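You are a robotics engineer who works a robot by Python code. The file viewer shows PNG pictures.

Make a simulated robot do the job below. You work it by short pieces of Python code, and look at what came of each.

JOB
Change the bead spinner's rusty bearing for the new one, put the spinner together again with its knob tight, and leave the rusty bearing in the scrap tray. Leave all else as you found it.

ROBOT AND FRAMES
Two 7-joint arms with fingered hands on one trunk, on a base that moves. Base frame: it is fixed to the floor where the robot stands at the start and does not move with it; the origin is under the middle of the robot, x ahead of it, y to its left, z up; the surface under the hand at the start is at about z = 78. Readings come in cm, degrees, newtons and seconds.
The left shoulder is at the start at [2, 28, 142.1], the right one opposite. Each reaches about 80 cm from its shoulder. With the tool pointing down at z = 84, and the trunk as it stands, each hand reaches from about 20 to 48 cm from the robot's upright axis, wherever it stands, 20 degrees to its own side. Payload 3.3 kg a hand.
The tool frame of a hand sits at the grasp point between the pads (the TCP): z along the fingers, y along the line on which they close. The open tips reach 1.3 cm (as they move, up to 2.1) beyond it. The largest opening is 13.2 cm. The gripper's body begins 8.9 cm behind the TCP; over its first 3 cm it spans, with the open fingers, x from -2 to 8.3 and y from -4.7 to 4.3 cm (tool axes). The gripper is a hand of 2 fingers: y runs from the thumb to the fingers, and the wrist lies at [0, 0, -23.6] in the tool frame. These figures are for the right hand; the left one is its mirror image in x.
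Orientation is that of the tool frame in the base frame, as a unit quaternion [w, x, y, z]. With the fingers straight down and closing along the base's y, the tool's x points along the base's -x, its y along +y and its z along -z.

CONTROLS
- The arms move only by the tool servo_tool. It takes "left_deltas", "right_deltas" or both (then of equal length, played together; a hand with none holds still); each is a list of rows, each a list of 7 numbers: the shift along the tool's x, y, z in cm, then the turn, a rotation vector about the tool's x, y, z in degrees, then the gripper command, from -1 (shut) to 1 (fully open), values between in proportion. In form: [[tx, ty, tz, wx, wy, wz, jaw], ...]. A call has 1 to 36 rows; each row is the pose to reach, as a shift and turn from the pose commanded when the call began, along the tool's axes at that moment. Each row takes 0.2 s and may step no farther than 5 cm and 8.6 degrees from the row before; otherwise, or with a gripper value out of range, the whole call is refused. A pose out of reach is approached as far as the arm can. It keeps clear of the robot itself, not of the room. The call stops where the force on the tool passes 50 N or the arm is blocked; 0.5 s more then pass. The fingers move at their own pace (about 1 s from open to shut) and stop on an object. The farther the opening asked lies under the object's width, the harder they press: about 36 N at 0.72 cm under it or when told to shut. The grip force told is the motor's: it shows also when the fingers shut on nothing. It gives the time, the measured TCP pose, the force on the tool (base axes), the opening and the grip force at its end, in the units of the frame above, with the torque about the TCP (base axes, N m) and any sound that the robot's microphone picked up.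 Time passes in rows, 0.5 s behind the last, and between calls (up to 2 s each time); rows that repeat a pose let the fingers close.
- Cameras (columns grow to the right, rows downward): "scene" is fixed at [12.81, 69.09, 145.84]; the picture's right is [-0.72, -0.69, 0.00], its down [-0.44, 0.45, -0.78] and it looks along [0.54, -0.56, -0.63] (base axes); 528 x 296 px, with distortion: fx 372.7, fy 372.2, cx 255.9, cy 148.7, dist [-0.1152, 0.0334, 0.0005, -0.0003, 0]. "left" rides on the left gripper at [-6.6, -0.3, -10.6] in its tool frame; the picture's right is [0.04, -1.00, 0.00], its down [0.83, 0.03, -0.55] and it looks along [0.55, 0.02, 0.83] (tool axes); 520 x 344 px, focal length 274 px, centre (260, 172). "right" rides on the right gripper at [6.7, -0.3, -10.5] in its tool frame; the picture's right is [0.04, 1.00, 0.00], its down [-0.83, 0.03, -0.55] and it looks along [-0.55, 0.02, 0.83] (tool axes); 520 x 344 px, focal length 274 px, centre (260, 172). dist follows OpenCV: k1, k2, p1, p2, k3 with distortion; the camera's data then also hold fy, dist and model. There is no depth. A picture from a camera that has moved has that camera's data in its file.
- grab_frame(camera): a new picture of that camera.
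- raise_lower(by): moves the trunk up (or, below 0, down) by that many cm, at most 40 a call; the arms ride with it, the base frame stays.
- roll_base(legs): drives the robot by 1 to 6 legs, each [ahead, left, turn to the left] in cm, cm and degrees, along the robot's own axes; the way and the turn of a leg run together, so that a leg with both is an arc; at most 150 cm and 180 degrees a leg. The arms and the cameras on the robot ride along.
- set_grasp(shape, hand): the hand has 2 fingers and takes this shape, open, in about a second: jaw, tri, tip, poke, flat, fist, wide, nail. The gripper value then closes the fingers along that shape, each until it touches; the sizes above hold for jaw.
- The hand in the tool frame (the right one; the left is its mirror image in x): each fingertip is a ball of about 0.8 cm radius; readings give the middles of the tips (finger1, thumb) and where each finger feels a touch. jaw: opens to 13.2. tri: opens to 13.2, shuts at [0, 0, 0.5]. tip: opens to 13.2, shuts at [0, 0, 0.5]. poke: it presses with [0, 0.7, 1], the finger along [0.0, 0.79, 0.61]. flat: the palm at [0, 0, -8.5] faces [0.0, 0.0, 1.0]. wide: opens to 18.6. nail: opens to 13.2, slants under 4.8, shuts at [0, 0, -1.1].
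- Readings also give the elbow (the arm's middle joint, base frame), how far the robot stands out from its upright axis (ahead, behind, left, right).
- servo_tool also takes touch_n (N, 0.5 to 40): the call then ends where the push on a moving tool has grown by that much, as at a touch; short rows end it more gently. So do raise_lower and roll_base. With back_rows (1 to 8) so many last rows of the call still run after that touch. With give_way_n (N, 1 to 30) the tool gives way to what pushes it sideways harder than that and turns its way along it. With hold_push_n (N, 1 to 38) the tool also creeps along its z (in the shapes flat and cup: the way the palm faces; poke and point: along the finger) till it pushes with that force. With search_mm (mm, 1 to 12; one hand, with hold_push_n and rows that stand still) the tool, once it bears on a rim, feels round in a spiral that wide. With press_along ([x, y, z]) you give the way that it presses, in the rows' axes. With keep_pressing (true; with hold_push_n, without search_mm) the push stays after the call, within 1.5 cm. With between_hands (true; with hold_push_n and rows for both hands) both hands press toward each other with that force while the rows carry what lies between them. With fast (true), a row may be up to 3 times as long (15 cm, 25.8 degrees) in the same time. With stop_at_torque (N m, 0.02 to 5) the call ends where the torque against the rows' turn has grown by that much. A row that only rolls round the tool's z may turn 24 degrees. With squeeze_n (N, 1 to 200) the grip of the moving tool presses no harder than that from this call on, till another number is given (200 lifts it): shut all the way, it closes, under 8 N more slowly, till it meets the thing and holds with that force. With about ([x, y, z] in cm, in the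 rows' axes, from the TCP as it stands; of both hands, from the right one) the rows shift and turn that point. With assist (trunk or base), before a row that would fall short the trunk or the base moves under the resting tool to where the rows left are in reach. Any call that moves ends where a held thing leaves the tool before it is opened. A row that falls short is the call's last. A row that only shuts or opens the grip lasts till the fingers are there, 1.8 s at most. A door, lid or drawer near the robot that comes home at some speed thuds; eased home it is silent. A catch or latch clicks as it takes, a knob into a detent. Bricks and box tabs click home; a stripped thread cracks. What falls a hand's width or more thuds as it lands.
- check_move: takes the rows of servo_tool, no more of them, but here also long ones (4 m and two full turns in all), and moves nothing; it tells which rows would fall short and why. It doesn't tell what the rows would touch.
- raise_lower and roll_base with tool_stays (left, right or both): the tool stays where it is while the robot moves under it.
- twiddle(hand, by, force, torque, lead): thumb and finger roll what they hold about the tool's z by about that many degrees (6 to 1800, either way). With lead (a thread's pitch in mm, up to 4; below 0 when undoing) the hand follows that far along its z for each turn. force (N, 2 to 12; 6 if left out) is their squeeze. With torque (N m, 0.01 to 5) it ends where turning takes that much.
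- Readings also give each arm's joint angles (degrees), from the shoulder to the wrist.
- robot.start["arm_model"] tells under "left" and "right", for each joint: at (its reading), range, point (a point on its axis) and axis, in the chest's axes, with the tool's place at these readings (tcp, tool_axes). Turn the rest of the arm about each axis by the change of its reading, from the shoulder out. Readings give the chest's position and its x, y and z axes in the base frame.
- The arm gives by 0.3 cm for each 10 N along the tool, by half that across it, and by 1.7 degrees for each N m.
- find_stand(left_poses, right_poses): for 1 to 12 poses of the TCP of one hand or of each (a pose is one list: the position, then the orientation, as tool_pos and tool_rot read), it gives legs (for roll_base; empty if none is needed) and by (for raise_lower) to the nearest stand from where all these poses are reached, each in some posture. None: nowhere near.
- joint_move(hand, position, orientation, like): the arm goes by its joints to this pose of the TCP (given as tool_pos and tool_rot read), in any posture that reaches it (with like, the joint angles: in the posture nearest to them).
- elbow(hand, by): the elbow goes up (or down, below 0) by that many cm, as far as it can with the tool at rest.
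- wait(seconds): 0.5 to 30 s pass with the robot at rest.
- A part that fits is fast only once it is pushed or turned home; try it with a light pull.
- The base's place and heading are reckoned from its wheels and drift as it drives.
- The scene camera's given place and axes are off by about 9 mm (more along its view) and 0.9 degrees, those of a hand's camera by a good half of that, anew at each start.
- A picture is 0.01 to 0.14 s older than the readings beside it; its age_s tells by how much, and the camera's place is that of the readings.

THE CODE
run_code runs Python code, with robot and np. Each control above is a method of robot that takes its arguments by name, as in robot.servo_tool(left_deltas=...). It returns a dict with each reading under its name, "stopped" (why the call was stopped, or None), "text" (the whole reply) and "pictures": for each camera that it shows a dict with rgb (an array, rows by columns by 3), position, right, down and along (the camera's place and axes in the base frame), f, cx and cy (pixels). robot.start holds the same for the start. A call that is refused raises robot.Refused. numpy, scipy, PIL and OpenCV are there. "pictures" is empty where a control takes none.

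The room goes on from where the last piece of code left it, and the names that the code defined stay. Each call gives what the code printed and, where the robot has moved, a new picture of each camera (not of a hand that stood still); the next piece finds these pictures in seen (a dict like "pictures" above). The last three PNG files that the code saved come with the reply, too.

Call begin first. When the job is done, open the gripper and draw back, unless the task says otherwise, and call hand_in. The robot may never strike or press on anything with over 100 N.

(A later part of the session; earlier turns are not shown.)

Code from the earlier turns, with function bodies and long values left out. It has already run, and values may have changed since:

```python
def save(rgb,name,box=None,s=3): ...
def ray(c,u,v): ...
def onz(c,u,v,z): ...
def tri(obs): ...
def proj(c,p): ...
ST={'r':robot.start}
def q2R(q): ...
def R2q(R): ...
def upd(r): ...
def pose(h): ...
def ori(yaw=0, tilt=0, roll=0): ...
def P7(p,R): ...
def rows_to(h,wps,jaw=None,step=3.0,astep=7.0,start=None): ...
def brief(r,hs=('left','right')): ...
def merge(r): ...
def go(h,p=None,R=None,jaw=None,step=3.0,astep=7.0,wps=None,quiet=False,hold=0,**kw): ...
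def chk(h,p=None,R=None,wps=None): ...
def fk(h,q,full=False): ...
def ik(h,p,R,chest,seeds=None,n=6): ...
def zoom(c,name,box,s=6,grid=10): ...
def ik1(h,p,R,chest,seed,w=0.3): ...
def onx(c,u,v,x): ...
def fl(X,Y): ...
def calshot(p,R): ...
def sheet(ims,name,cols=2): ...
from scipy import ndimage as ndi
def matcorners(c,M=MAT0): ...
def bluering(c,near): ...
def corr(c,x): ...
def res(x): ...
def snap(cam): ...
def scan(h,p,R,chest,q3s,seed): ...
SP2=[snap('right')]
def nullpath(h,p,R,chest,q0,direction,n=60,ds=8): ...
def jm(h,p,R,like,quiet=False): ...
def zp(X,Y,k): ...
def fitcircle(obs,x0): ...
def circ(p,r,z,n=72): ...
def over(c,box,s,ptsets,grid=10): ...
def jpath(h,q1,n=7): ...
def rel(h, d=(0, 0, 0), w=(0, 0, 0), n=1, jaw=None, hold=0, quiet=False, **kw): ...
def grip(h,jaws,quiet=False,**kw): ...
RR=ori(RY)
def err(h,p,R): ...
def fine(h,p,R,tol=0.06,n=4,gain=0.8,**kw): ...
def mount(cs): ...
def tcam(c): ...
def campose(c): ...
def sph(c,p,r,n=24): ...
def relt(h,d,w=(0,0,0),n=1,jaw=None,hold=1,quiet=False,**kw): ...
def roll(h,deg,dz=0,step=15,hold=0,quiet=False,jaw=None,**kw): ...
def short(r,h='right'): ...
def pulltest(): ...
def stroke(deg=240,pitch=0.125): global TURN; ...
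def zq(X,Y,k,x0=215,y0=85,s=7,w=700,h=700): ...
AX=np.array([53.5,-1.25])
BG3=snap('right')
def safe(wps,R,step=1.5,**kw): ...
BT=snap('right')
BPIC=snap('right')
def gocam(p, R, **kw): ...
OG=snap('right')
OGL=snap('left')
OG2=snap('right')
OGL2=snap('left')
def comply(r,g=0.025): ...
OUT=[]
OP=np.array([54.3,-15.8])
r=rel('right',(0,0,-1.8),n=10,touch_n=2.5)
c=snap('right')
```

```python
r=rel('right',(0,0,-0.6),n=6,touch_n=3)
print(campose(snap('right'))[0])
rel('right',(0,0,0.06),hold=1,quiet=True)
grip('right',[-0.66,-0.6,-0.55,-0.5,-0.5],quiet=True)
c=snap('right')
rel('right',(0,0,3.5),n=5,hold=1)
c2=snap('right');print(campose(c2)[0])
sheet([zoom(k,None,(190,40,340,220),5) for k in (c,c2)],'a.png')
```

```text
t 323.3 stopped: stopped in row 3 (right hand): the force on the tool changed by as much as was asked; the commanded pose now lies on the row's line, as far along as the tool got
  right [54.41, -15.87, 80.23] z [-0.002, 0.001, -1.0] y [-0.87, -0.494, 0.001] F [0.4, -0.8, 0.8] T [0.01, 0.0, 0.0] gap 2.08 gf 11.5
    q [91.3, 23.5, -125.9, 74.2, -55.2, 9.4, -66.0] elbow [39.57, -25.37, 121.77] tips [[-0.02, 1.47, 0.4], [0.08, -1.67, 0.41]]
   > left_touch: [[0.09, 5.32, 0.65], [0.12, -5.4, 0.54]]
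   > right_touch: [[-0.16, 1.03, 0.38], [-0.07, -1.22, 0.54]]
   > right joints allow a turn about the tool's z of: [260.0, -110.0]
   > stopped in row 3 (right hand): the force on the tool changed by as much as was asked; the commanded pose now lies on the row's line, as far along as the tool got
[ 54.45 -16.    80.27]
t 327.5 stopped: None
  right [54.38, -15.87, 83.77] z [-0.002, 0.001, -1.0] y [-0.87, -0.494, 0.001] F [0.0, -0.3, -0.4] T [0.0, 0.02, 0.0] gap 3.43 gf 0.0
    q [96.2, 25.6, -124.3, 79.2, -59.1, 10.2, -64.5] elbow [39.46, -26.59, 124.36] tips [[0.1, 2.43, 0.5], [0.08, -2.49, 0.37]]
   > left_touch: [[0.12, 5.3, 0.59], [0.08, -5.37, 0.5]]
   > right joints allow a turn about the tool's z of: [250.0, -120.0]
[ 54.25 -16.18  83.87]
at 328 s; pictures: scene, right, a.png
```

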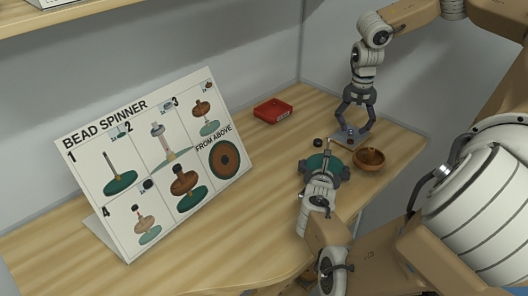

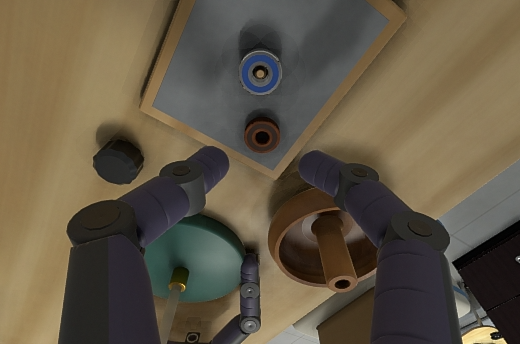

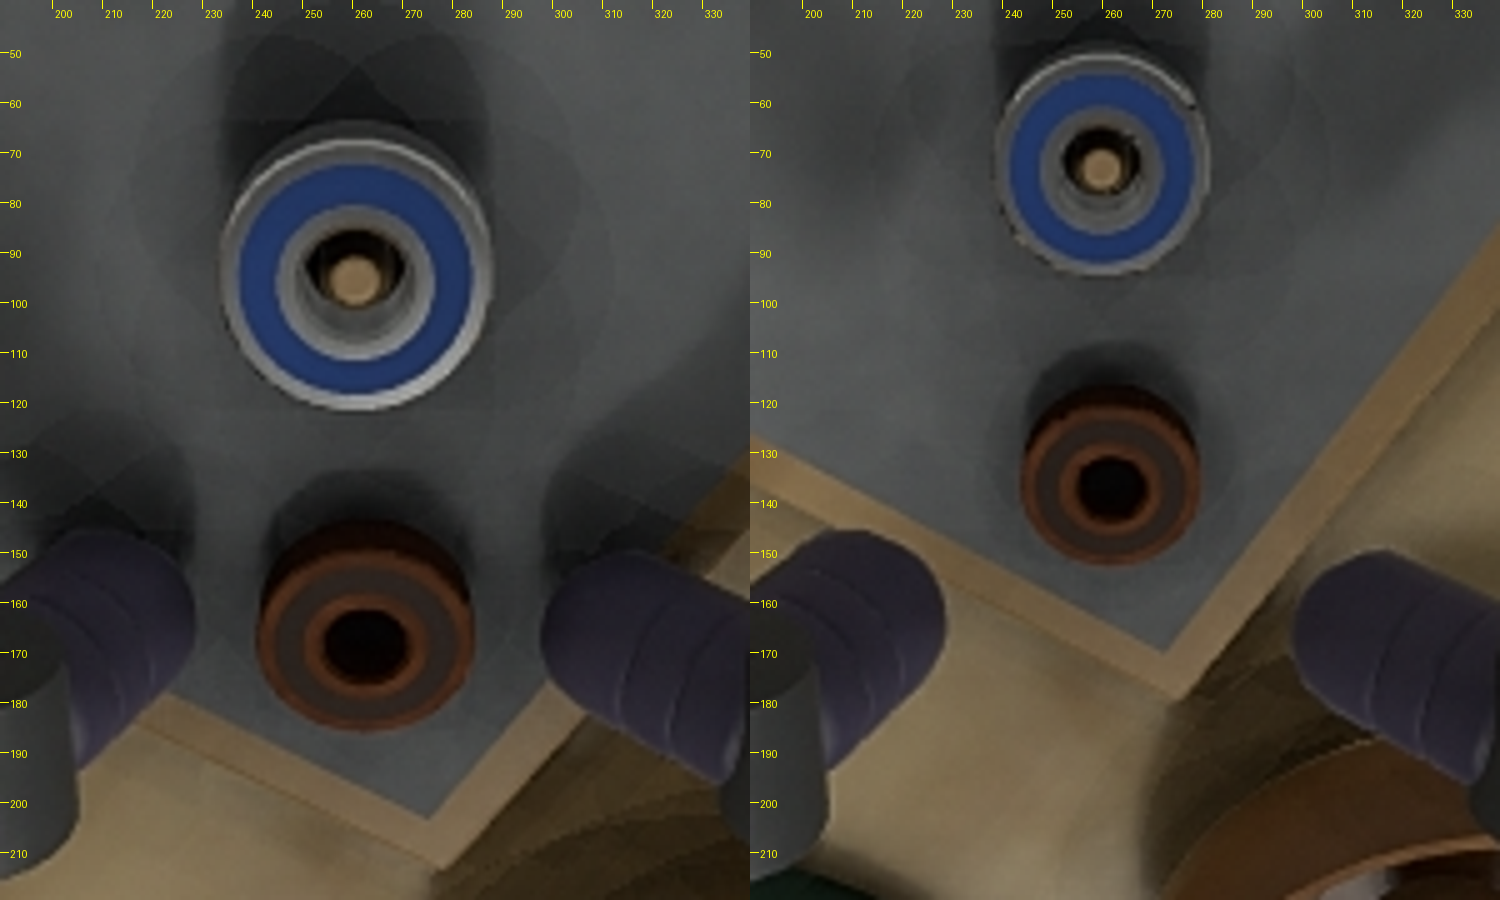

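```python
OLDPIC=c2
b1=bluering(c,(260,96));b2=bluering(c2,(260,73));print(b1,b2)
def bysize(tc,uv,wpx,D):
    o,d=ray(tc,*uv);depth=tc['f']*D/wpx;return o+d*depth/(d@tc['along'])
print('new (tool)',bysize(tcam(c),b1,54.5,2.2),'old (tool)',bysize(tcam(c),(262.5,168.5),43.8,2.2),'old held',bysize(tcam(OG),(263.3,173.5),45.5,2.2))
print(onz(c,*b1,80.3),onz(c2,*b2,80.3),onz(c,*b1,80.5),onz(c2,*b2,80.5))
NB=onz(c2,*b2,80.4)
gocam([*NB[:2],83],RR,step=1,hold=1)
c3=snap('right');b3=bluering(c3,proj(c3,NB));print(b3,onz(c3,*b3,80.4),tri([(c,*b1),(c2,*b2),(c3,*b3),(SP2[1],*bluering(SP2[1],proj(SP2[1],NB)))]))
zoom(c3,'a.png',(215,100,315,200),9)
```

```text
[260.51  95.22] [259.7   73.17]
new (tool) [ 3.59 -0.42  0.07] old (tool) [-0.33 -0.09  0.68] old held [-0.25 -0.06  0.11]
[ 56.63 -18.99  80.3 ] [ 56.45 -19.02  80.3 ] [ 56.66 -19.04  80.5 ] [ 56.47 -19.07  80.5 ]
t 328.8 stopped: None
  right [56.61, -18.98, 82.92] z [-0.002, 0.001, -1.0] y [-0.864, -0.504, 0.001] F [-0.2, -1.4, 0.5] T [0.01, -0.02, 0.0] gap 3.43 gf 0.0
    q [94.5, 24.7, -127.1, 68.9, -57.2, 15.3, -72.5] elbow [39.55, -26.15, 122.96] tips [[0.1, 2.43, 0.5], [0.08, -2.49, 0.37]]
   > left_touch: [[0.17, 5.33, 0.58], [0.12, -5.35, 0.46]]
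   > right joints allow a turn about the tool's z of: [260.0, -110.0]
[265.76 146.19] [ 56.41 -19.04  80.4 ] (array([ 56.59, -19.12,  80.72]), [0.11, 0.09, 0.11, 0.08])
at 329 s; pictures: scene, right, a.png
```

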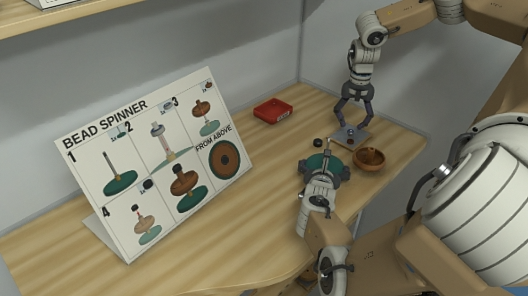

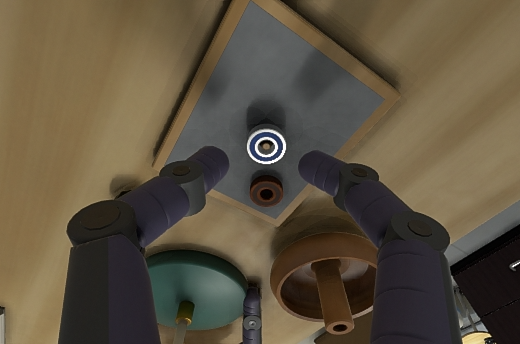

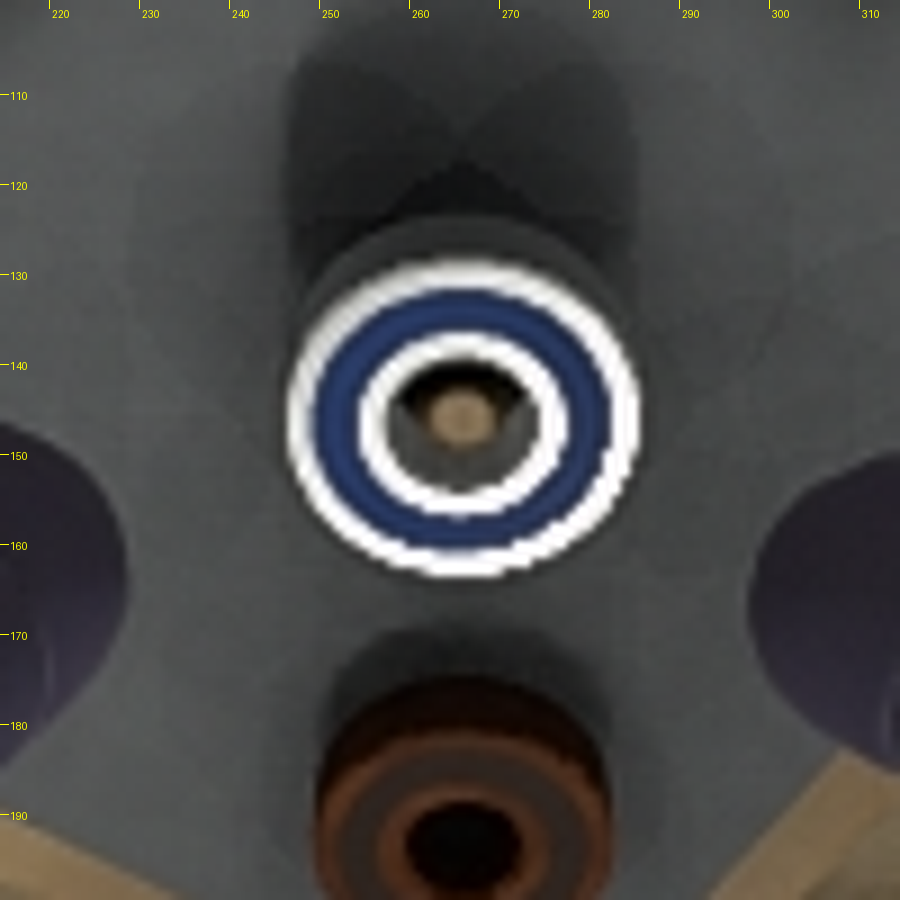

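```python
zt=(campose(c3)[0][2]+c3['pose'][0][2])/2
e=onz(tcam(c3),*b3,zt-80.3);print(zt,e)
relt('right',(e[0],e[1]+0.03,zt-80.9),n=4,touch_n=3)
r=relt('right',(0,0,1.2),n=10,hold=0,touch_n=2.5)
print(campose(snap('right'))[0])
relt('right',(0,0,-0.17),hold=2)
c=snap('right');b=bluering(c,(263,170));print(b,onz(tcam(c),*b,0.07))
over(tcam(c),(205,120,325,220),8,[circ([0,-0.03],1.1,0.07,24)]).save('a.png')
```

```text
82.89835649023347 [-0.1   0.06  2.6 ]
t 330.2 stopped: None
  right [56.38, -18.81, 80.93] z [-0.002, 0.001, -1.0] y [-0.864, -0.504, 0.001] F [-0.8, 1.3, 0.0] T [0.0, 0.01, -0.03] gap 3.43 gf 0.0
    q [91.7, 23.8, -127.4, 66.9, -55.3, 14.3, -72.8] elbow [39.93, -25.7, 122.02] tips [[0.1, 2.43, 0.5], [0.08, -2.49, 0.37]]
   > left_touch: [[0.08, 5.25, 0.6], [0.08, -5.4, 0.53]]
   > right joints allow a turn about the tool's z of: [270.0, -110.0]
t 332.3 stopped: stopped in row 8 (right hand): the force on the tool changed by as much as was asked; the commanded pose now lies on the row's line, as far along as the tool got
  right [56.52, -18.79, 80.37] z [-0.002, 0.001, -1.0] y [-0.864, -0.504, 0.001] F [0.2, 0.4, 0.3] T [0.0, 0.01, -0.02] gap 3.46 gf 0.1
    q [90.8, 23.3, -127.6, 65.6, -54.7, 14.5, -73.2] elbow [40.18, -25.41, 121.55] tips [[0.03, 2.47, 0.52], [0.08, -2.49, 0.37]]
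   > left_touch: [[0.12, 5.29, 0.66], [0.07, -5.42, 0.54]]
   > right joints allow a turn about the tool's z of: [270.0, -110.0]
   > stopped in row 8 (right hand): the force on the tool changed by as much as was asked; the commanded pose now lies on the row's line, as far along as the tool got
[ 56.5  -18.94  80.27]
t 333.0 stopped: None
  right [56.54, -18.81, 80.48] z [-0.002, 0.001, -1.0] y [-0.864, -0.504, 0.001] F [-0.2, -0.2, -0.4] T [-0.02, -0.02, -0.01] gap 3.46 gf 0.0
    q [90.9, 23.6, -127.6, 65.8, -54.8, 14.5, -73.2] elbow [40.12, -25.82, 121.53] tips [[0.03, 2.47, 0.52], [0.08, -2.49, 0.37]]
   > left_touch: [[0.09, 5.31, 0.65], [0.13, -5.35, 0.45]]
   > right joints allow a turn about the tool's z of: [270.0, -110.0]
[264.92 169.64] [0.01 0.01 0.07]
at 333 s; pictures: scene, right, a.png
```

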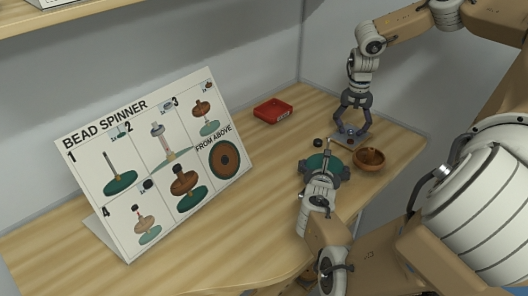

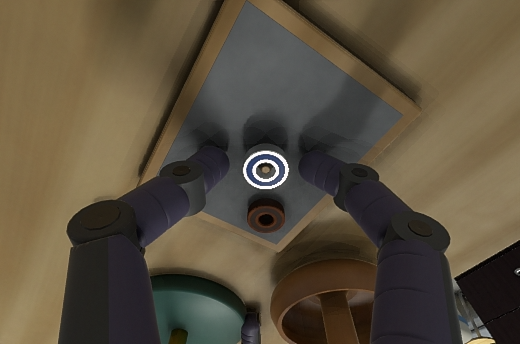

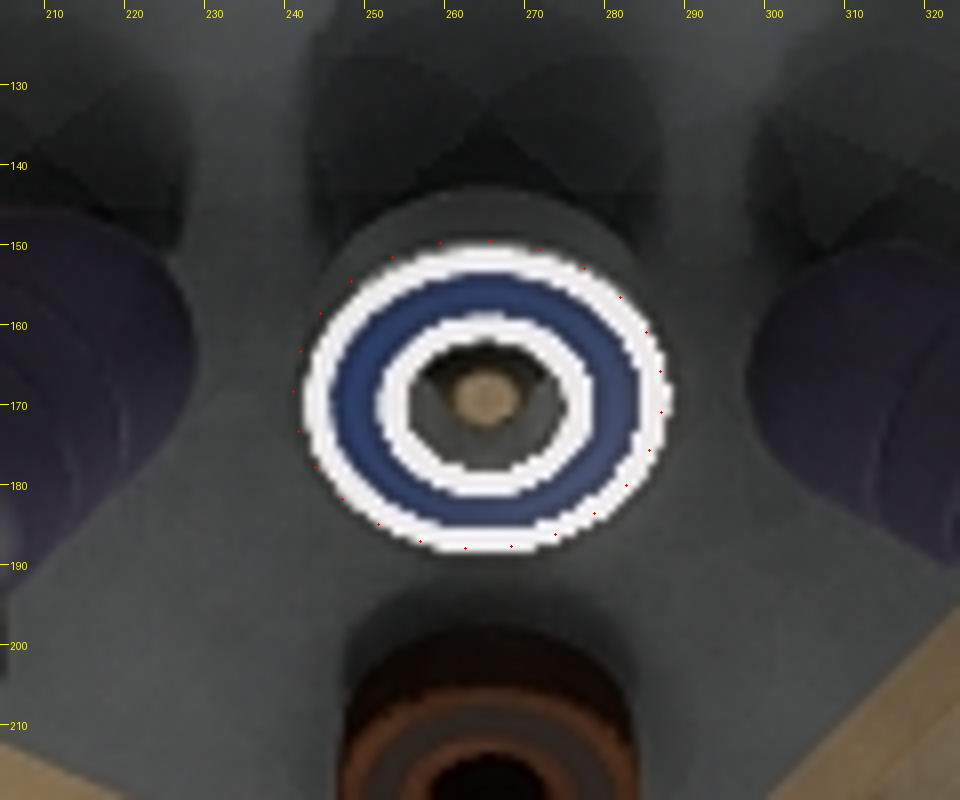

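```python
grip('right',[-0.55,-0.62,-0.7,-1],squeeze_n=12)
N1=snap('right')
rel('right',(0,0,2),n=8,touch_n=4,hold=1)
N2=snap('right');print(bluering(N1,(263,170)),bluering(N2,(263,170)))
sheet([over(tcam(k),(205,110,325,220),7,[circ([0,-0.03],1.1,0.07,24)]) for k in (N1,N2)],'a.png')
```

```text
t 334.5 stopped: None
  right [56.55, -18.8, 80.48] z [-0.002, 0.001, -1.0] y [-0.864, -0.504, 0.001] F [-0.7, -0.1, 0.0] T [-0.02, 0.04, -0.02] gap 2.12 gf 12.3
    q [90.9, 23.5, -127.6, 65.8, -54.8, 14.5, -73.2] elbow [40.12, -25.82, 121.53] tips [[0.09, 1.57, 0.37], [0.02, -1.68, 0.44]]
   > left_touch: [[0.14, 5.34, 0.59], [0.11, -5.41, 0.48]]
   > right_touch: [[-0.03, 1.01, 0.45], [-0.02, -1.12, 0.41]]
   > right joints allow a turn about the tool's z of: [270.0, -110.0]
t 336.5 stopped: None
  right [56.45, -19.01, 82.46] z [-0.002, 0.001, -1.0] y [-0.864, -0.504, 0.001] F [-0.6, -0.1, 0.4] T [-0.05, -0.01, 0.0] gap 2.12 gf 12.2
    q [93.7, 24.7, -126.8, 68.6, -56.9, 14.7, -72.6] elbow [39.53, -26.01, 122.92] tips [[0.09, 1.57, 0.37], [0.02, -1.68, 0.44]]
   > left_touch: [[0.13, 5.3, 0.69], [0.05, -5.39, 0.48]]
   > right_touch: [[-0.01, 0.99, 0.41], [0.01, -1.06, 0.36]]
   > right joints allow a turn about the tool's z of: [260.0, -110.0]
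[262.16 169.63] [262.54 169.44]
at 337 s; pictures: scene, right, a.png
```

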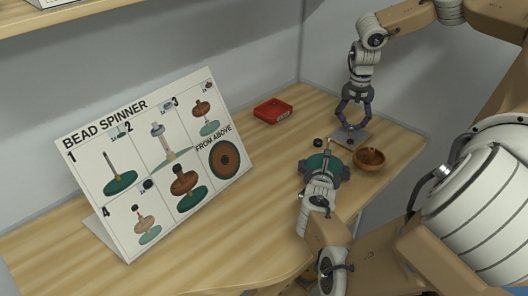

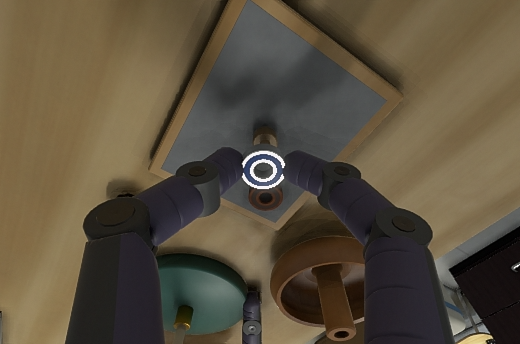

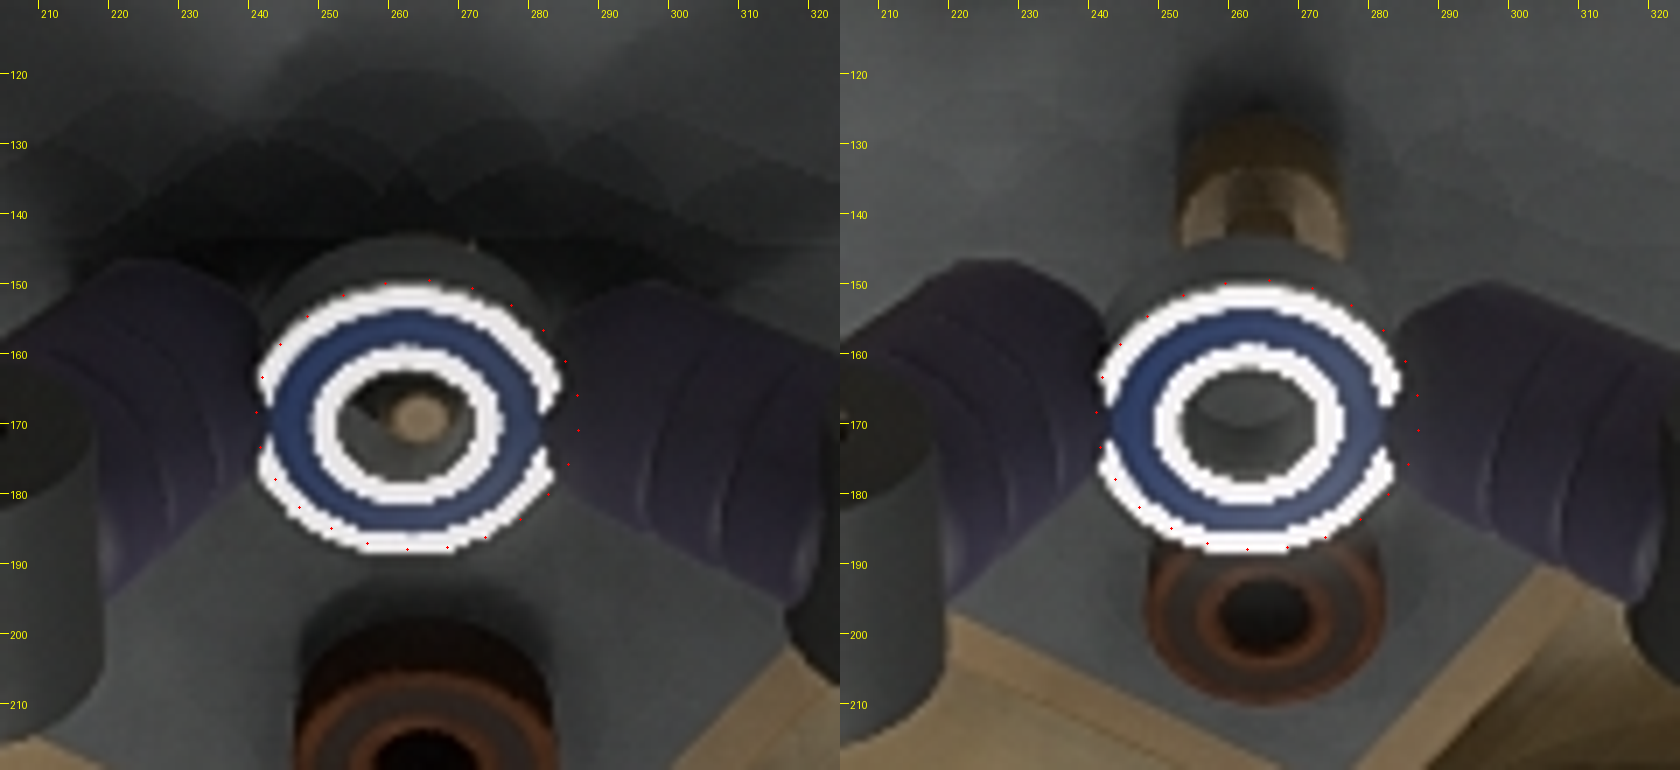

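```python
safe([[55.5,-14,90],[53.5,-7,93],[*AX,92.6]],RR,touch_n=4)
def whitespot(c,box=(245,120,283,147)):
    x0,y0,x1,y1=box;g=c['rgb'][y0:y1,x0:x1].mean(2);m=g>190;lab,n=ndi.label(m)
    if n==0: return None
    k=1+np.argmax(ndi.sum(m,lab,range(1,n+1)));cy,cx=ndi.center_of_mass(lab==k);return np.array([x0+cx,y0+cy]),int((lab==k).sum())
def zest(c): return (campose(c)[0][2]+c['pose'][0][2])/2
c=snap('right');w=whitespot(c);print(w,zest(c),campose(c)[0])
print('shaft',onz(tcam(c),*w[0],zest(c)-88.85),'bearing',onz(tcam(c),*bluering(c,(263,170)),0.1))
print('old ref: shaft',onz(tcam(OUT[-1]),262.8,144.9,zest(OUT[-1])-88.85),'bearing',onz(tcam(OUT[-1]),262.6,174.3,0.03))
zoom(c,'a.png',(225,80,305,200),8)
```

```text
[55.46, -13.78, 90.09] [103.1, 23.3, -120.7, 79.8, -66.3, 15.4, -63.3] [39.55, -25.1, 127.73] out 45.0 F [-0.1, 0.9, 0.0] False
 [53.53, -6.89, 92.98] [105.2, 16.3, -114.7, 84.5, -70.7, 15.5, -52.2] [40.33, -21.66, 129.26] out 41.0 F [0.5, -0.7, 0.1] False
 [53.5, -1.4, 92.45] [103.3, 7.1, -113.1, 78.4, -71.0, 16.0, -48.4] [41.05, -17.38, 128.45] out 36.1 F [-0.2, 0.1, 0.1] False
(array([262.89, 140.44]), 63) 92.451850599529 [53.43 -1.42 92.45]
shaft [-0.27 -0.09  3.6 ] bearing [-0.03 -0.16  0.1 ]
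old ref: shaft [-0.18 -0.1   2.87] bearing [-0.24 -0.09  0.03]
at 347 s; pictures: scene, right, a.png
```

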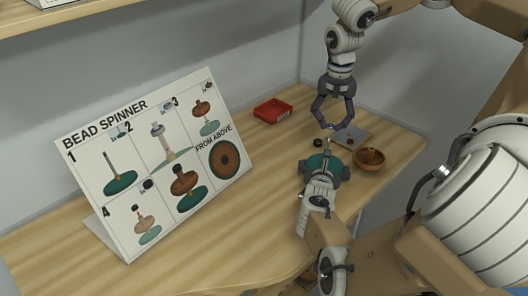

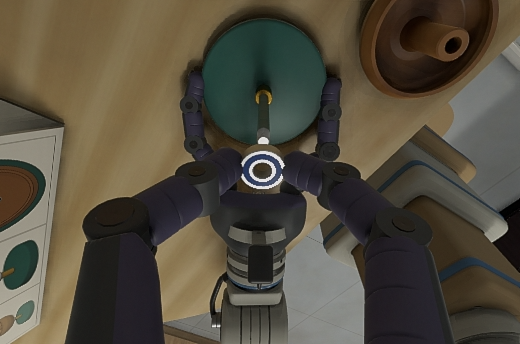

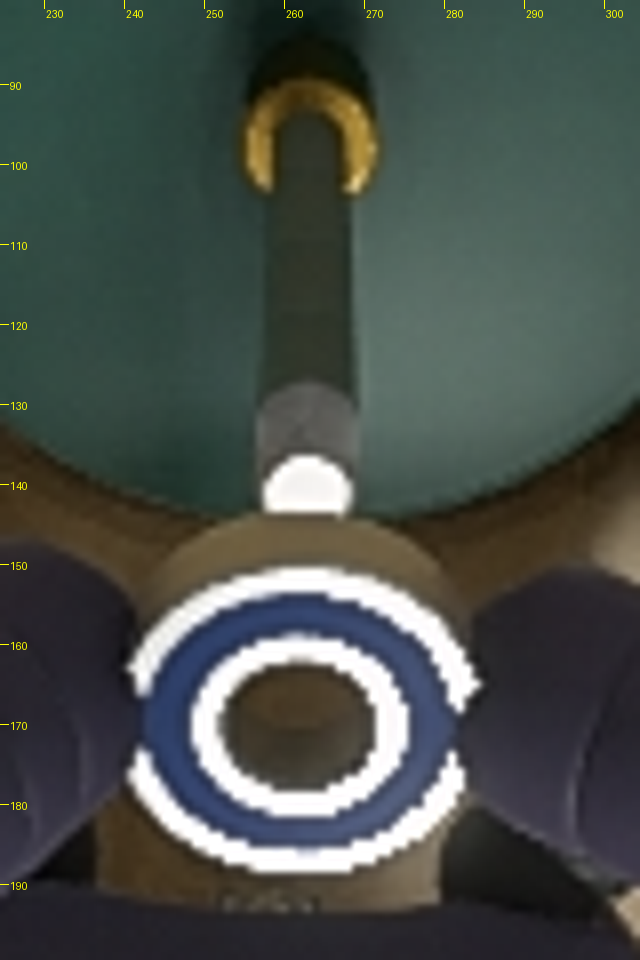

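```python
relt('right',(-0.29,0.07,0),hold=2,quiet=True)
c=snap('right');w=whitespot(c,(245,120,283,145));print(w,zest(c),campose(c)[0],c['pose'])
s=onz(tcam(c),*w[0],zest(c)-88.85);b=onz(tcam(c),*bluering(c,(263,170)),0.1);print('shaft',s,'bearing',b)
zoom(c,'a.png',(225,80,305,200),8)
```

```text
(array([262.05, 136.96]), 76) 92.49672644113846 [53.2  -1.39 92.49] (array([53.33, -1.08, 92.5 ]), Rotation.from_matrix(array([[ 0.49, -0.87,  0.  ],
                            [-0.87, -0.49,  0.  ],
                            [-0.  , -0.  , -1.  ]])))
shaft [-0.07 -0.15  3.65] bearing [-0.03 -0.16  0.1 ]
at 348 s; pictures: scene, a.png
```

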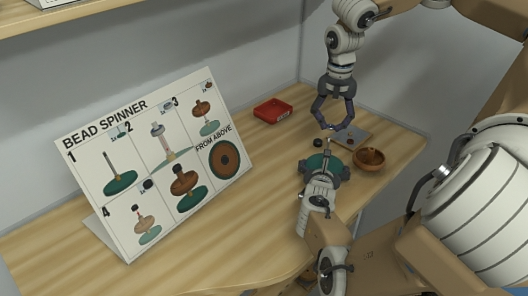

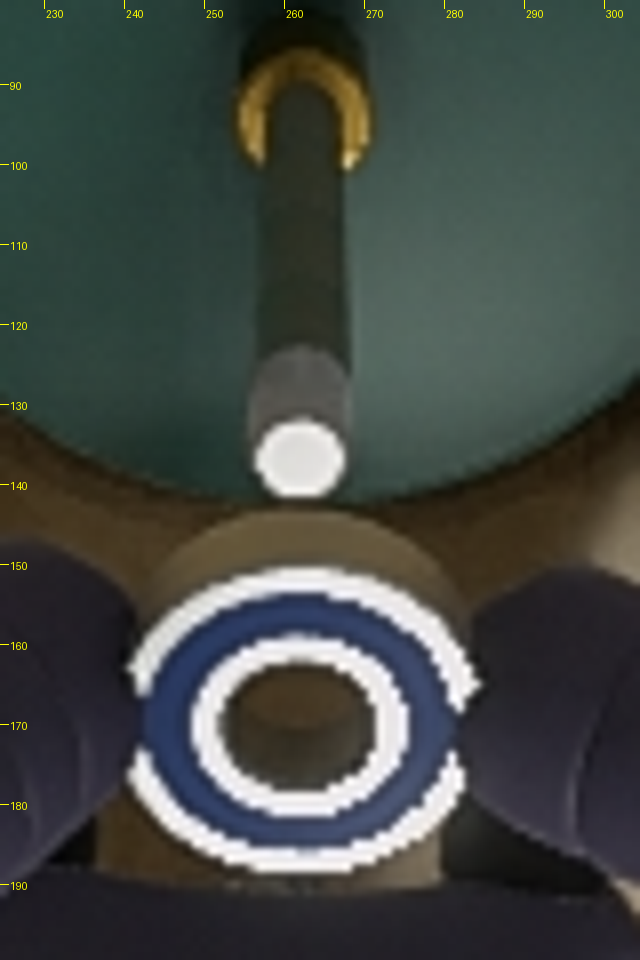

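```python
rel('right',np.array([0,0,-2.55])+pose('right')[1].apply([-0.03,0,0]),n=6,touch_n=3,hold=2)
c1=snap('right')
r=rel('right',(0,0,-1.2),n=12,touch_n=2.5,hold=2)
c2=snap('right');print(zest(c1),zest(c2))
sheet([zoom(k,None,(230,110,300,210),8) for k in (c1,c2)],'a.png')
```

```text
t 350.2 stopped: None
  right [53.26, -1.02, 89.96] z [0.001, 0.002, -1.0] y [-0.872, -0.49, -0.002] F [-0.4, -0.3, -0.1] T [0.0, -0.04, 0.0] gap 2.16 gf 12.0
    q [100.2, 6.5, -114.1, 77.3, -69.2, 13.6, -47.9] elbow [41.38, -16.97, 126.86] tips [[-0.03, 1.49, 0.43], [0.02, -1.68, 0.44]]
   > left_touch: [[0.16, 5.11, 0.66], [0.16, -5.4, 0.46]]
   > right_touch: [[-0.01, 1.0, 0.41], [0.03, -1.26, 0.44]]
   > right joints allow a turn about the tool's z of: [220.0, -140.0]
t 353.2 stopped: None
  right [53.33, -1.12, 88.8] z [0.001, 0.002, -1.0] y [-0.872, -0.49, -0.002] F [-1.5, -0.7, 0.9] T [0.01, 0.01, 0.01] gap 2.17 gf 12.3
    q [98.7, 6.1, -114.8, 76.2, -68.2, 12.8, -48.4] elbow [41.45, -16.45, 125.88] tips [[-0.03, 1.49, 0.43], [0.02, -1.68, 0.44]]
   > left_touch: [[0.11, 5.25, 0.56], [0.09, -5.37, 0.52]]
   > right_touch: [[-0.03, 1.03, 0.41], [-0.04, -1.19, 0.35]]
   > right joints allow a turn about the tool's z of: [230.0, -140.0]
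89.93553030915295 88.78734643495358
at 353 s; pictures: scene, right, a.png
```

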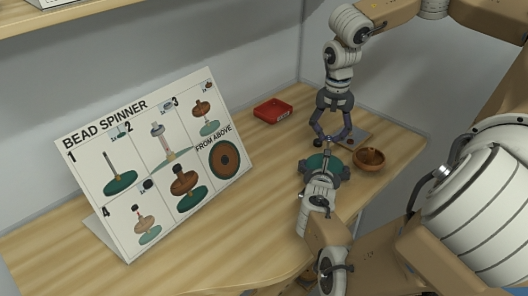

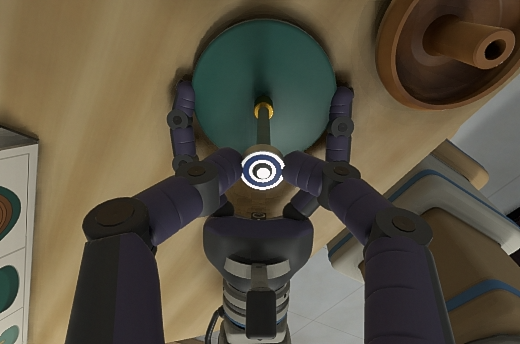

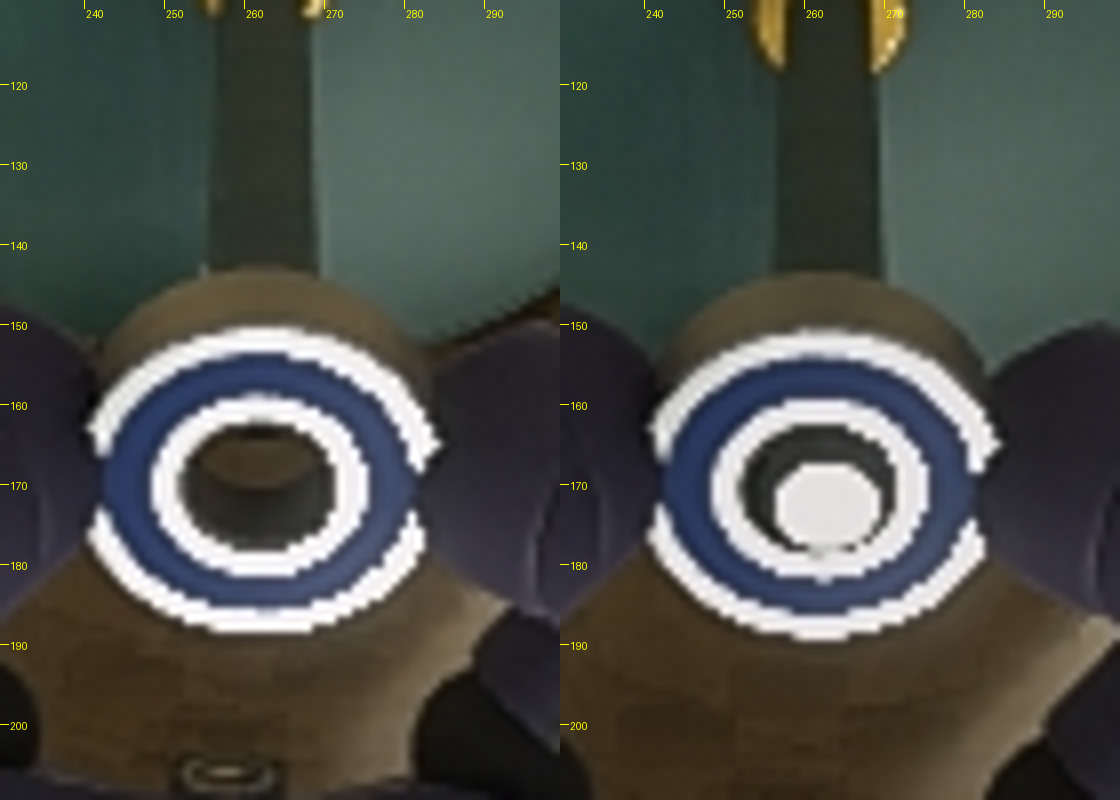

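```python
r=ST['r']
for dz in (-1.5,-1.5,-1.5,-1.5):
    r=rel('right',comply(r,0.03)+[0,0,dz],n=5,touch_n=5,hold=3,quiet=True)
    print(r['stopped'] or '',r['right_tool_pos'],r['right_force'],r['right_finger_gap'])
    if r['stopped']: break
if not r['stopped']:
    r=rel('right',comply(r,0.03)+[0,0,-1.2],n=12,touch_n=3.5)
c=snap('right');l=snap('left');print(zest(c))
sheet([zoom(c,None,(205,120,325,220),7),zoom(l,None,(190,60,330,175),6)],'a.png')
```

```text
[53.28, -1.1, 87.23] [0.7, 0.8, -0.8] 2.17
 [53.37, -1.24, 85.71] [-0.7, 0.7, -0.3] 2.17
 [53.25, -1.21, 84.27] [-0.5, 0.4, 0.2] 2.18
 [53.18, -1.07, 82.76] [0.8, -0.2, 1.0] 2.18
t 363.4 stopped: stopped in row 12 (right hand): the force on the tool changed by as much as was asked; the commanded pose now lies on the row's line, as far along as the tool got
  right [53.25, -1.24, 81.81] z [0.004, 0.002, -1.0] y [-0.872, -0.49, -0.004] F [0.9, 0.1, 1.1] T [-0.03, 0.0, 0.02] gap 2.21 gf 12.1
    q [89.9, 3.7, -118.8, 69.0, -62.2, 8.7, -51.5] elbow [41.28, -15.41, 121.47] tips [[-0.01, 1.49, 0.36], [-0.03, -1.73, 0.4]]
   > left_touch: [[0.05, 5.21, 0.63], [0.13, -5.42, 0.42]]
   > right_touch: [[0.0, 0.97, 0.32], [-0.03, -1.13, 0.38]]
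   > right joints allow a turn about the tool's z of: [240.0, -140.0]
   > stopped in row 12 (right hand): the force on the tool changed by as much as was asked; the commanded pose now lies on the row's line, as far along as the tool got
81.83065072102995
at 363 s; pictures: scene, right, a.png
```

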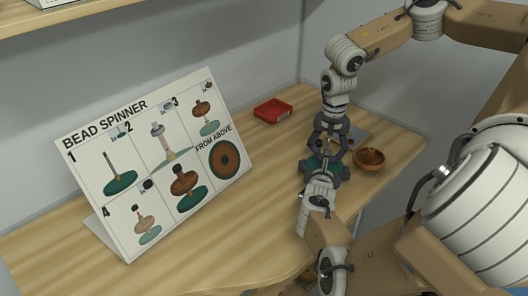

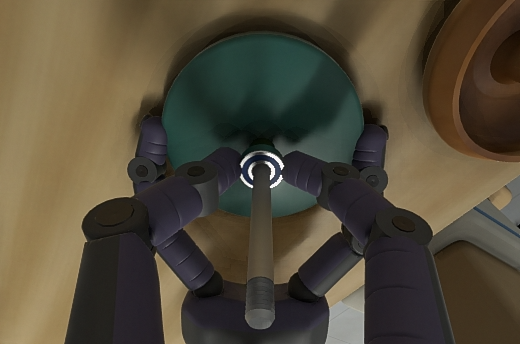

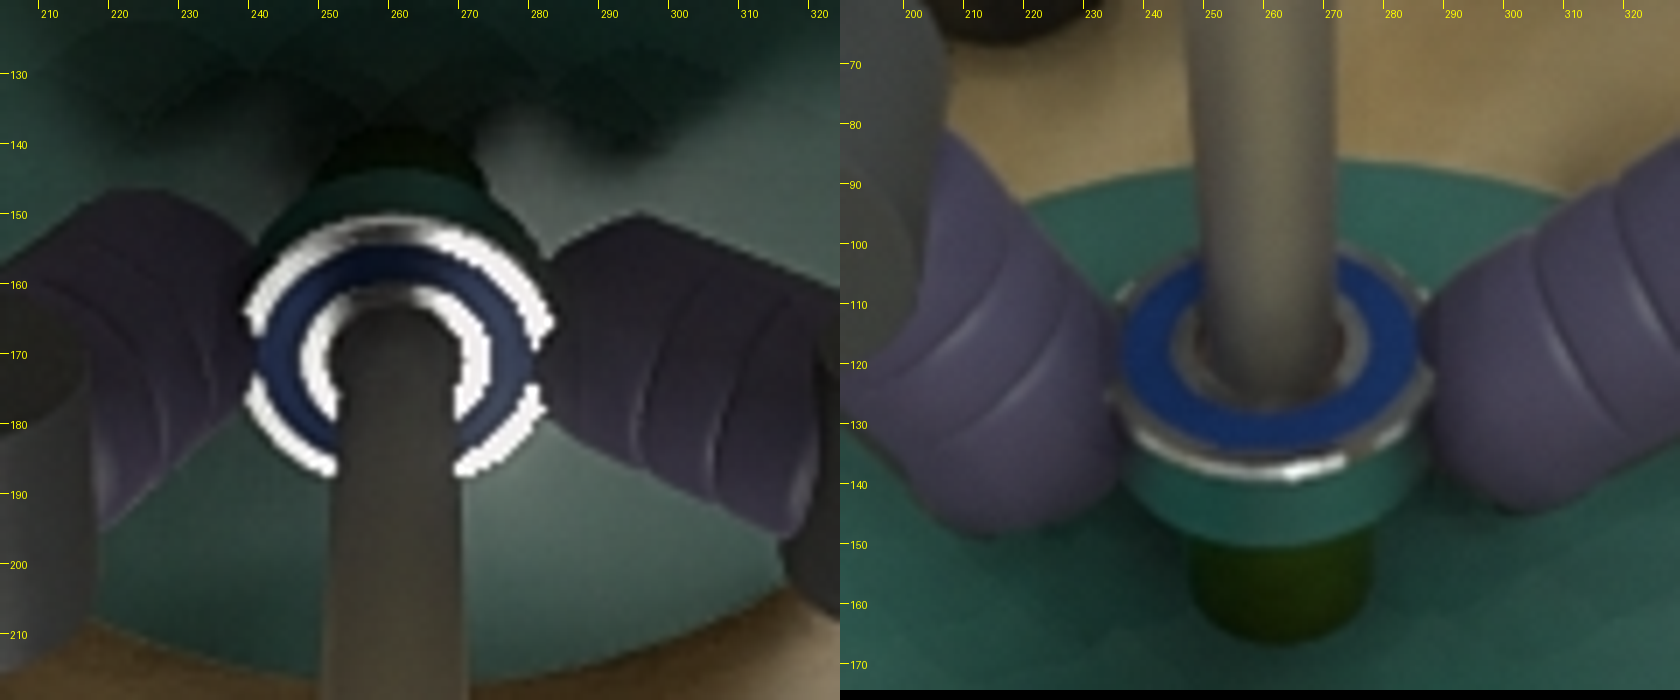

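```python
grip('right',[-0.66,-0.6,-0.55,-0.45,-0.45],quiet=True)
rel('right',(0,0,10.5),n=10,touch_n=4,quiet=True)
l=snap('left');c=snap('right');SH=c
print(whitespot(c,(245,120,283,155)),zest(c),campose(c)[0])
BC=onz(BPIC,170+341/4-.5,30+463/4-.5,83.5);print('bowl',BC)
safe([[48,-8.5,92],[*BC[:2],87]],RR,touch_n=4)
c=snap('right');print(zest(c))
sheet([zoom(l,None,(190,60,330,175),6),over(tcam(c),(215,95,315,195),7,[circ([0,-0.05],0.93,zest(c)-83.5,24)])],'a.png')
```

```text
(array([260.9 , 137.86]), 77) 92.29927660650175 [53.23 -1.33 92.23]
bowl [ 45.41 -11.29  83.5 ]
 [47.83, -8.57, 92.03] [106.8, 24.1, -114.7, 104.8, -69.1, 9.4, -41.0] [39.03, -25.75, 129.32] out 44.3 F [0.0, -0.6, 0.1] False
 [45.35, -11.16, 86.89] [100.5, 29.6, -118.0, 110.2, -65.3, -0.5, -41.3] [38.63, -28.23, 126.05] out 47.3 F [-0.1, 0.4, 0.4] False
  elbow [38.8, -26.79, 129.03] [106.4, 26.0, -128.2, 111.1, -56.1, 1.9, -38.8]
86.98552294330929
at 378 s; pictures: scene, right, a.png
```

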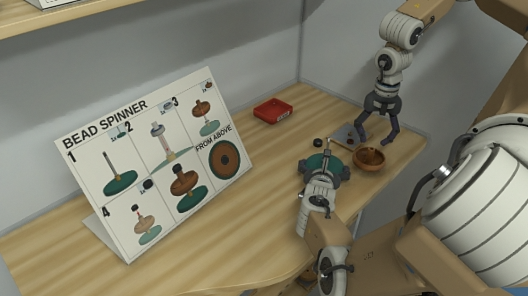

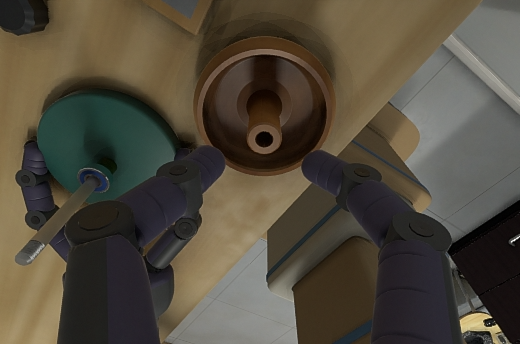

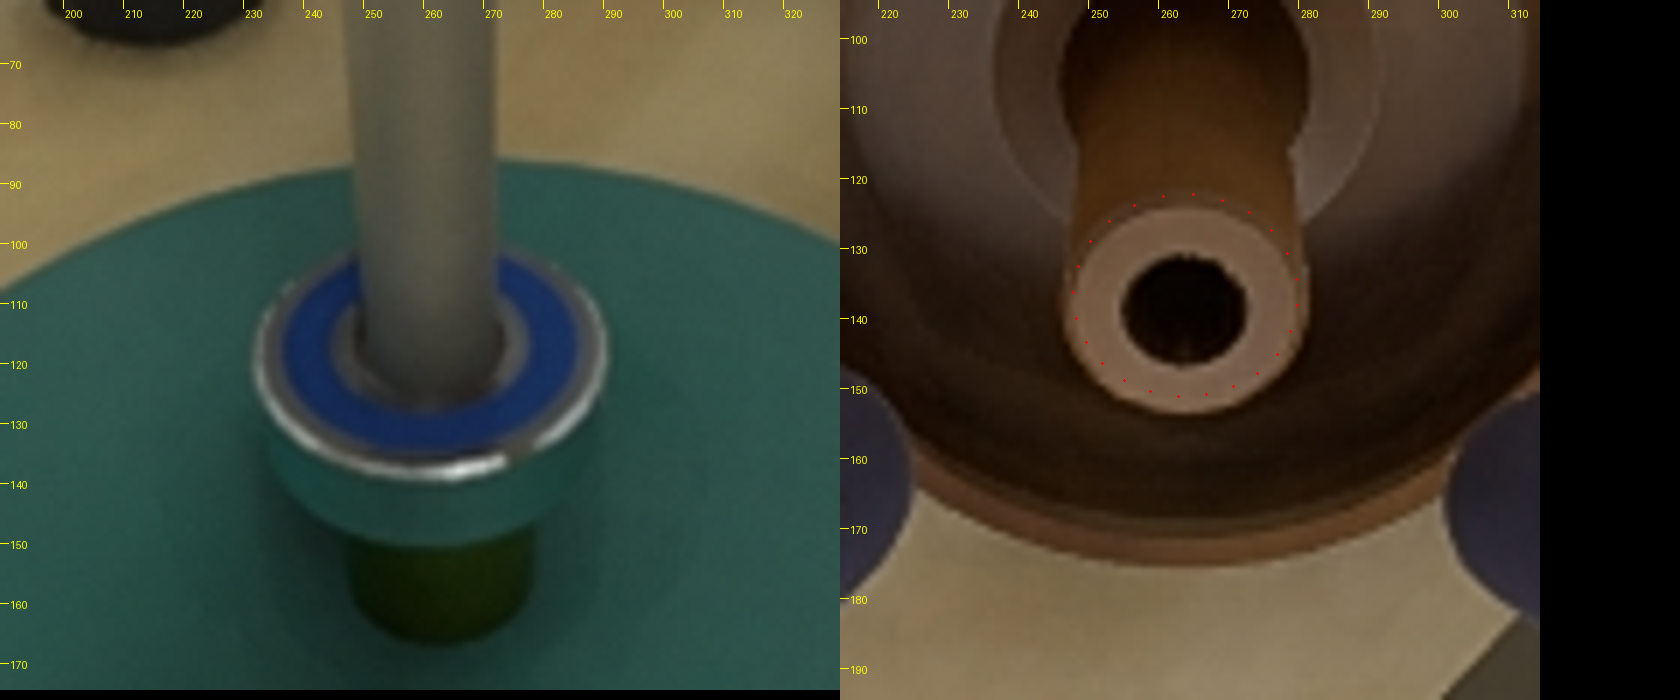

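```python
def hubhole(c,near,rad=13):
    g=c['rgb'].astype(float).mean(2);yy,xx=np.mgrid[:344,:520]
    win=((xx-near[0])**2+(yy-near[1])**2<rad**2)
    th=(np.percentile(g[win],10)+np.percentile(g[win],90))/2
    m=(g<th)&win;lab,n=ndi.label(m);k=1+np.argmax(ndi.sum(m,lab,range(1,n+1)));cy,cx=ndi.center_of_mass(lab==k);return np.array([cx,cy]),int((lab==k).sum())
h=hubhole(c,(263.7,138.8));e=onz(tcam(c),*h[0],zest(c)-83.5);print(h,e,hubhole(BT,(263,176),15))
relt('right',(e[0],e[1]+0.05,zest(c)-83.2),n=5,touch_n=4,hold=2)
print(ST['r']['stands out'])
c=snap('right');print(zest(c),hubhole(c,(263,176),15))
sheet([zoom(k,None,(170,30,360,230),4) for k in (BT,c)],'a.png')
```

```text
(array([263.81, 138.82]), 220) [-0.11 -0.05  3.49] (array([263.17, 176.64]), 322)
t 380.4 stopped: None
  right [45.59, -11.04, 83.24] z [0.004, -0.0, -1.0] y [-0.867, -0.498, -0.004] F [-0.5, 0.3, -0.4] T [0.02, 0.03, -0.06] gap 3.52 gf 0.0
    q [97.0, 26.5, -123.8, 105.9, -58.6, -3.3, -43.0] elbow [39.34, -27.09, 124.71] tips [[0.0, 2.6, 0.43], [-0.01, -2.64, 0.53]]
   > left_touch: [[0.15, 5.23, 0.68], [0.14, -5.42, 0.47]]
   > right joints allow a turn about the tool's z of: [220.0, -130.0]
[50.0, 30.5, 33.8, 46.0]
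83.19508791115081 (array([267.52, 175.07]), 320)
at 380 s; pictures: scene, right, a.png
```

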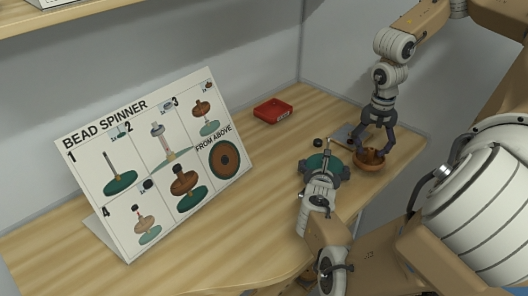

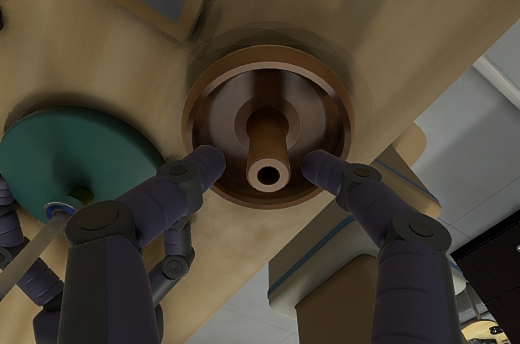

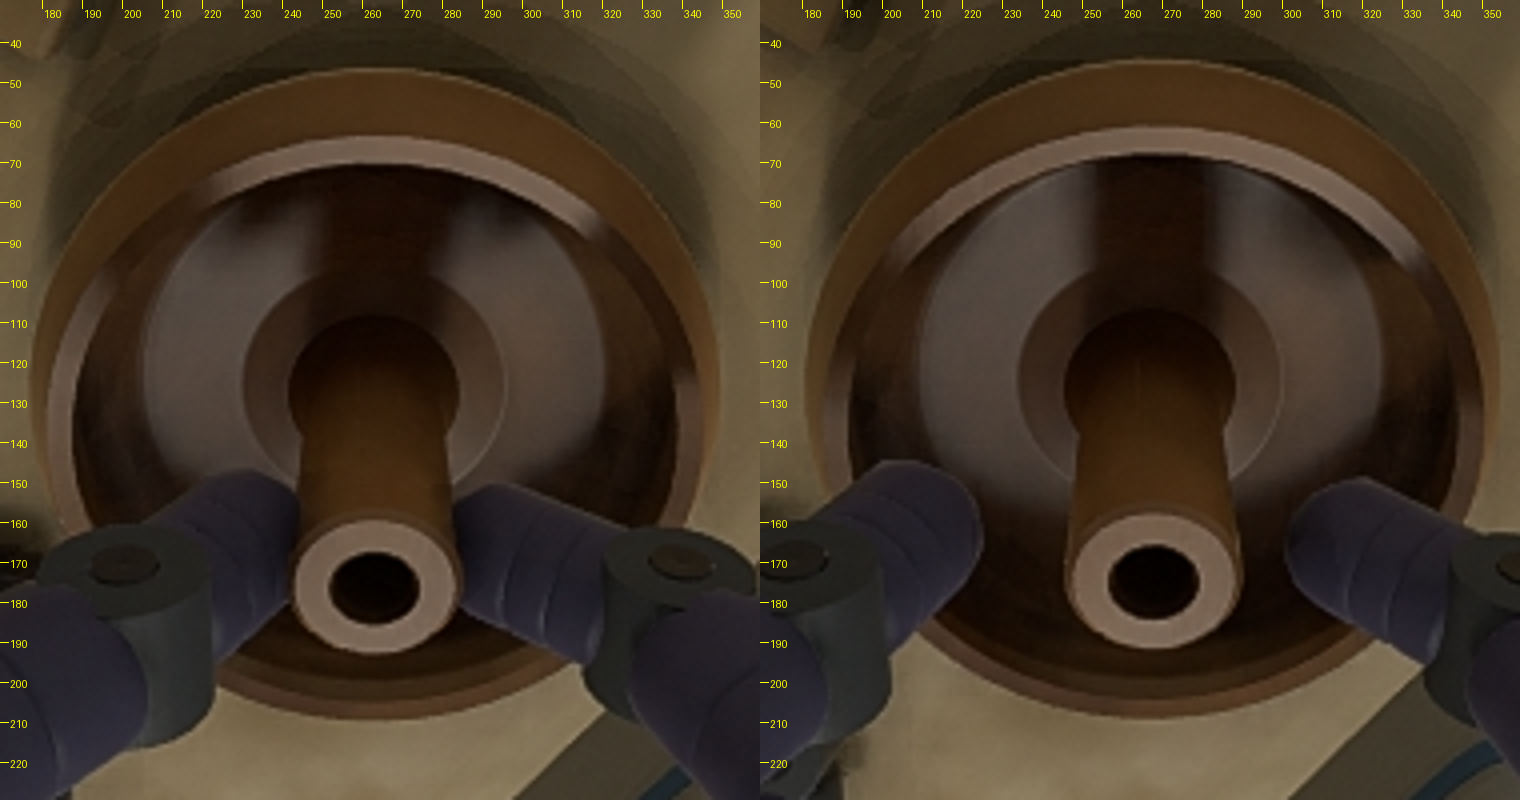

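```python
relt('right',(0.03,0.19,0),hold=2,quiet=True)
c=snap('right');print(hubhole(c,(263,176),15))
grip('right',[-0.55,-0.62,-0.7,-0.76,-1],squeeze_n=18)
rel('right',(0,0,2),n=5,touch_n=5,hold=1,quiet=True)
print(ST['r']['stands out'])
B1=snap('right');print(hubhole(B1,(263,176),15),hubhole(BG3,(263,176),15))
sheet([zoom(k,None,(170,30,360,230),4) for k in (BG3,B1)],'a.png')
```

```text
(array([264.15, 175.89]), 328)
t 382.5 stopped: None
  right [45.31, -11.27, 83.27] z [0.004, -0.0, -1.0] y [-0.867, -0.498, -0.004] F [0.5, -0.3, -0.1] T [0.0, -0.05, 0.02] gap 2.19 gf 18.7
    q [97.1, 26.9, -123.8, 106.3, -58.6, -3.5, -43.0] elbow [39.35, -27.07, 124.59] tips [[0.0, 1.37, 0.33], [0.0, -1.69, 0.2]]
   > left_touch: [[0.11, 5.21, 0.61], [0.07, -5.41, 0.53]]
   > right_touch: [[0.0, 0.93, 0.28], [-0.01, -1.15, 0.32]]
   > right joints allow a turn about the tool's z of: [220.0, -130.0]
[50.0, 30.5, 33.8, 46.5]
(array([261.03, 175.9 ]), 333) (array([263.7 , 175.94]), 325)
at 384 s; pictures: scene, right, a.png
```

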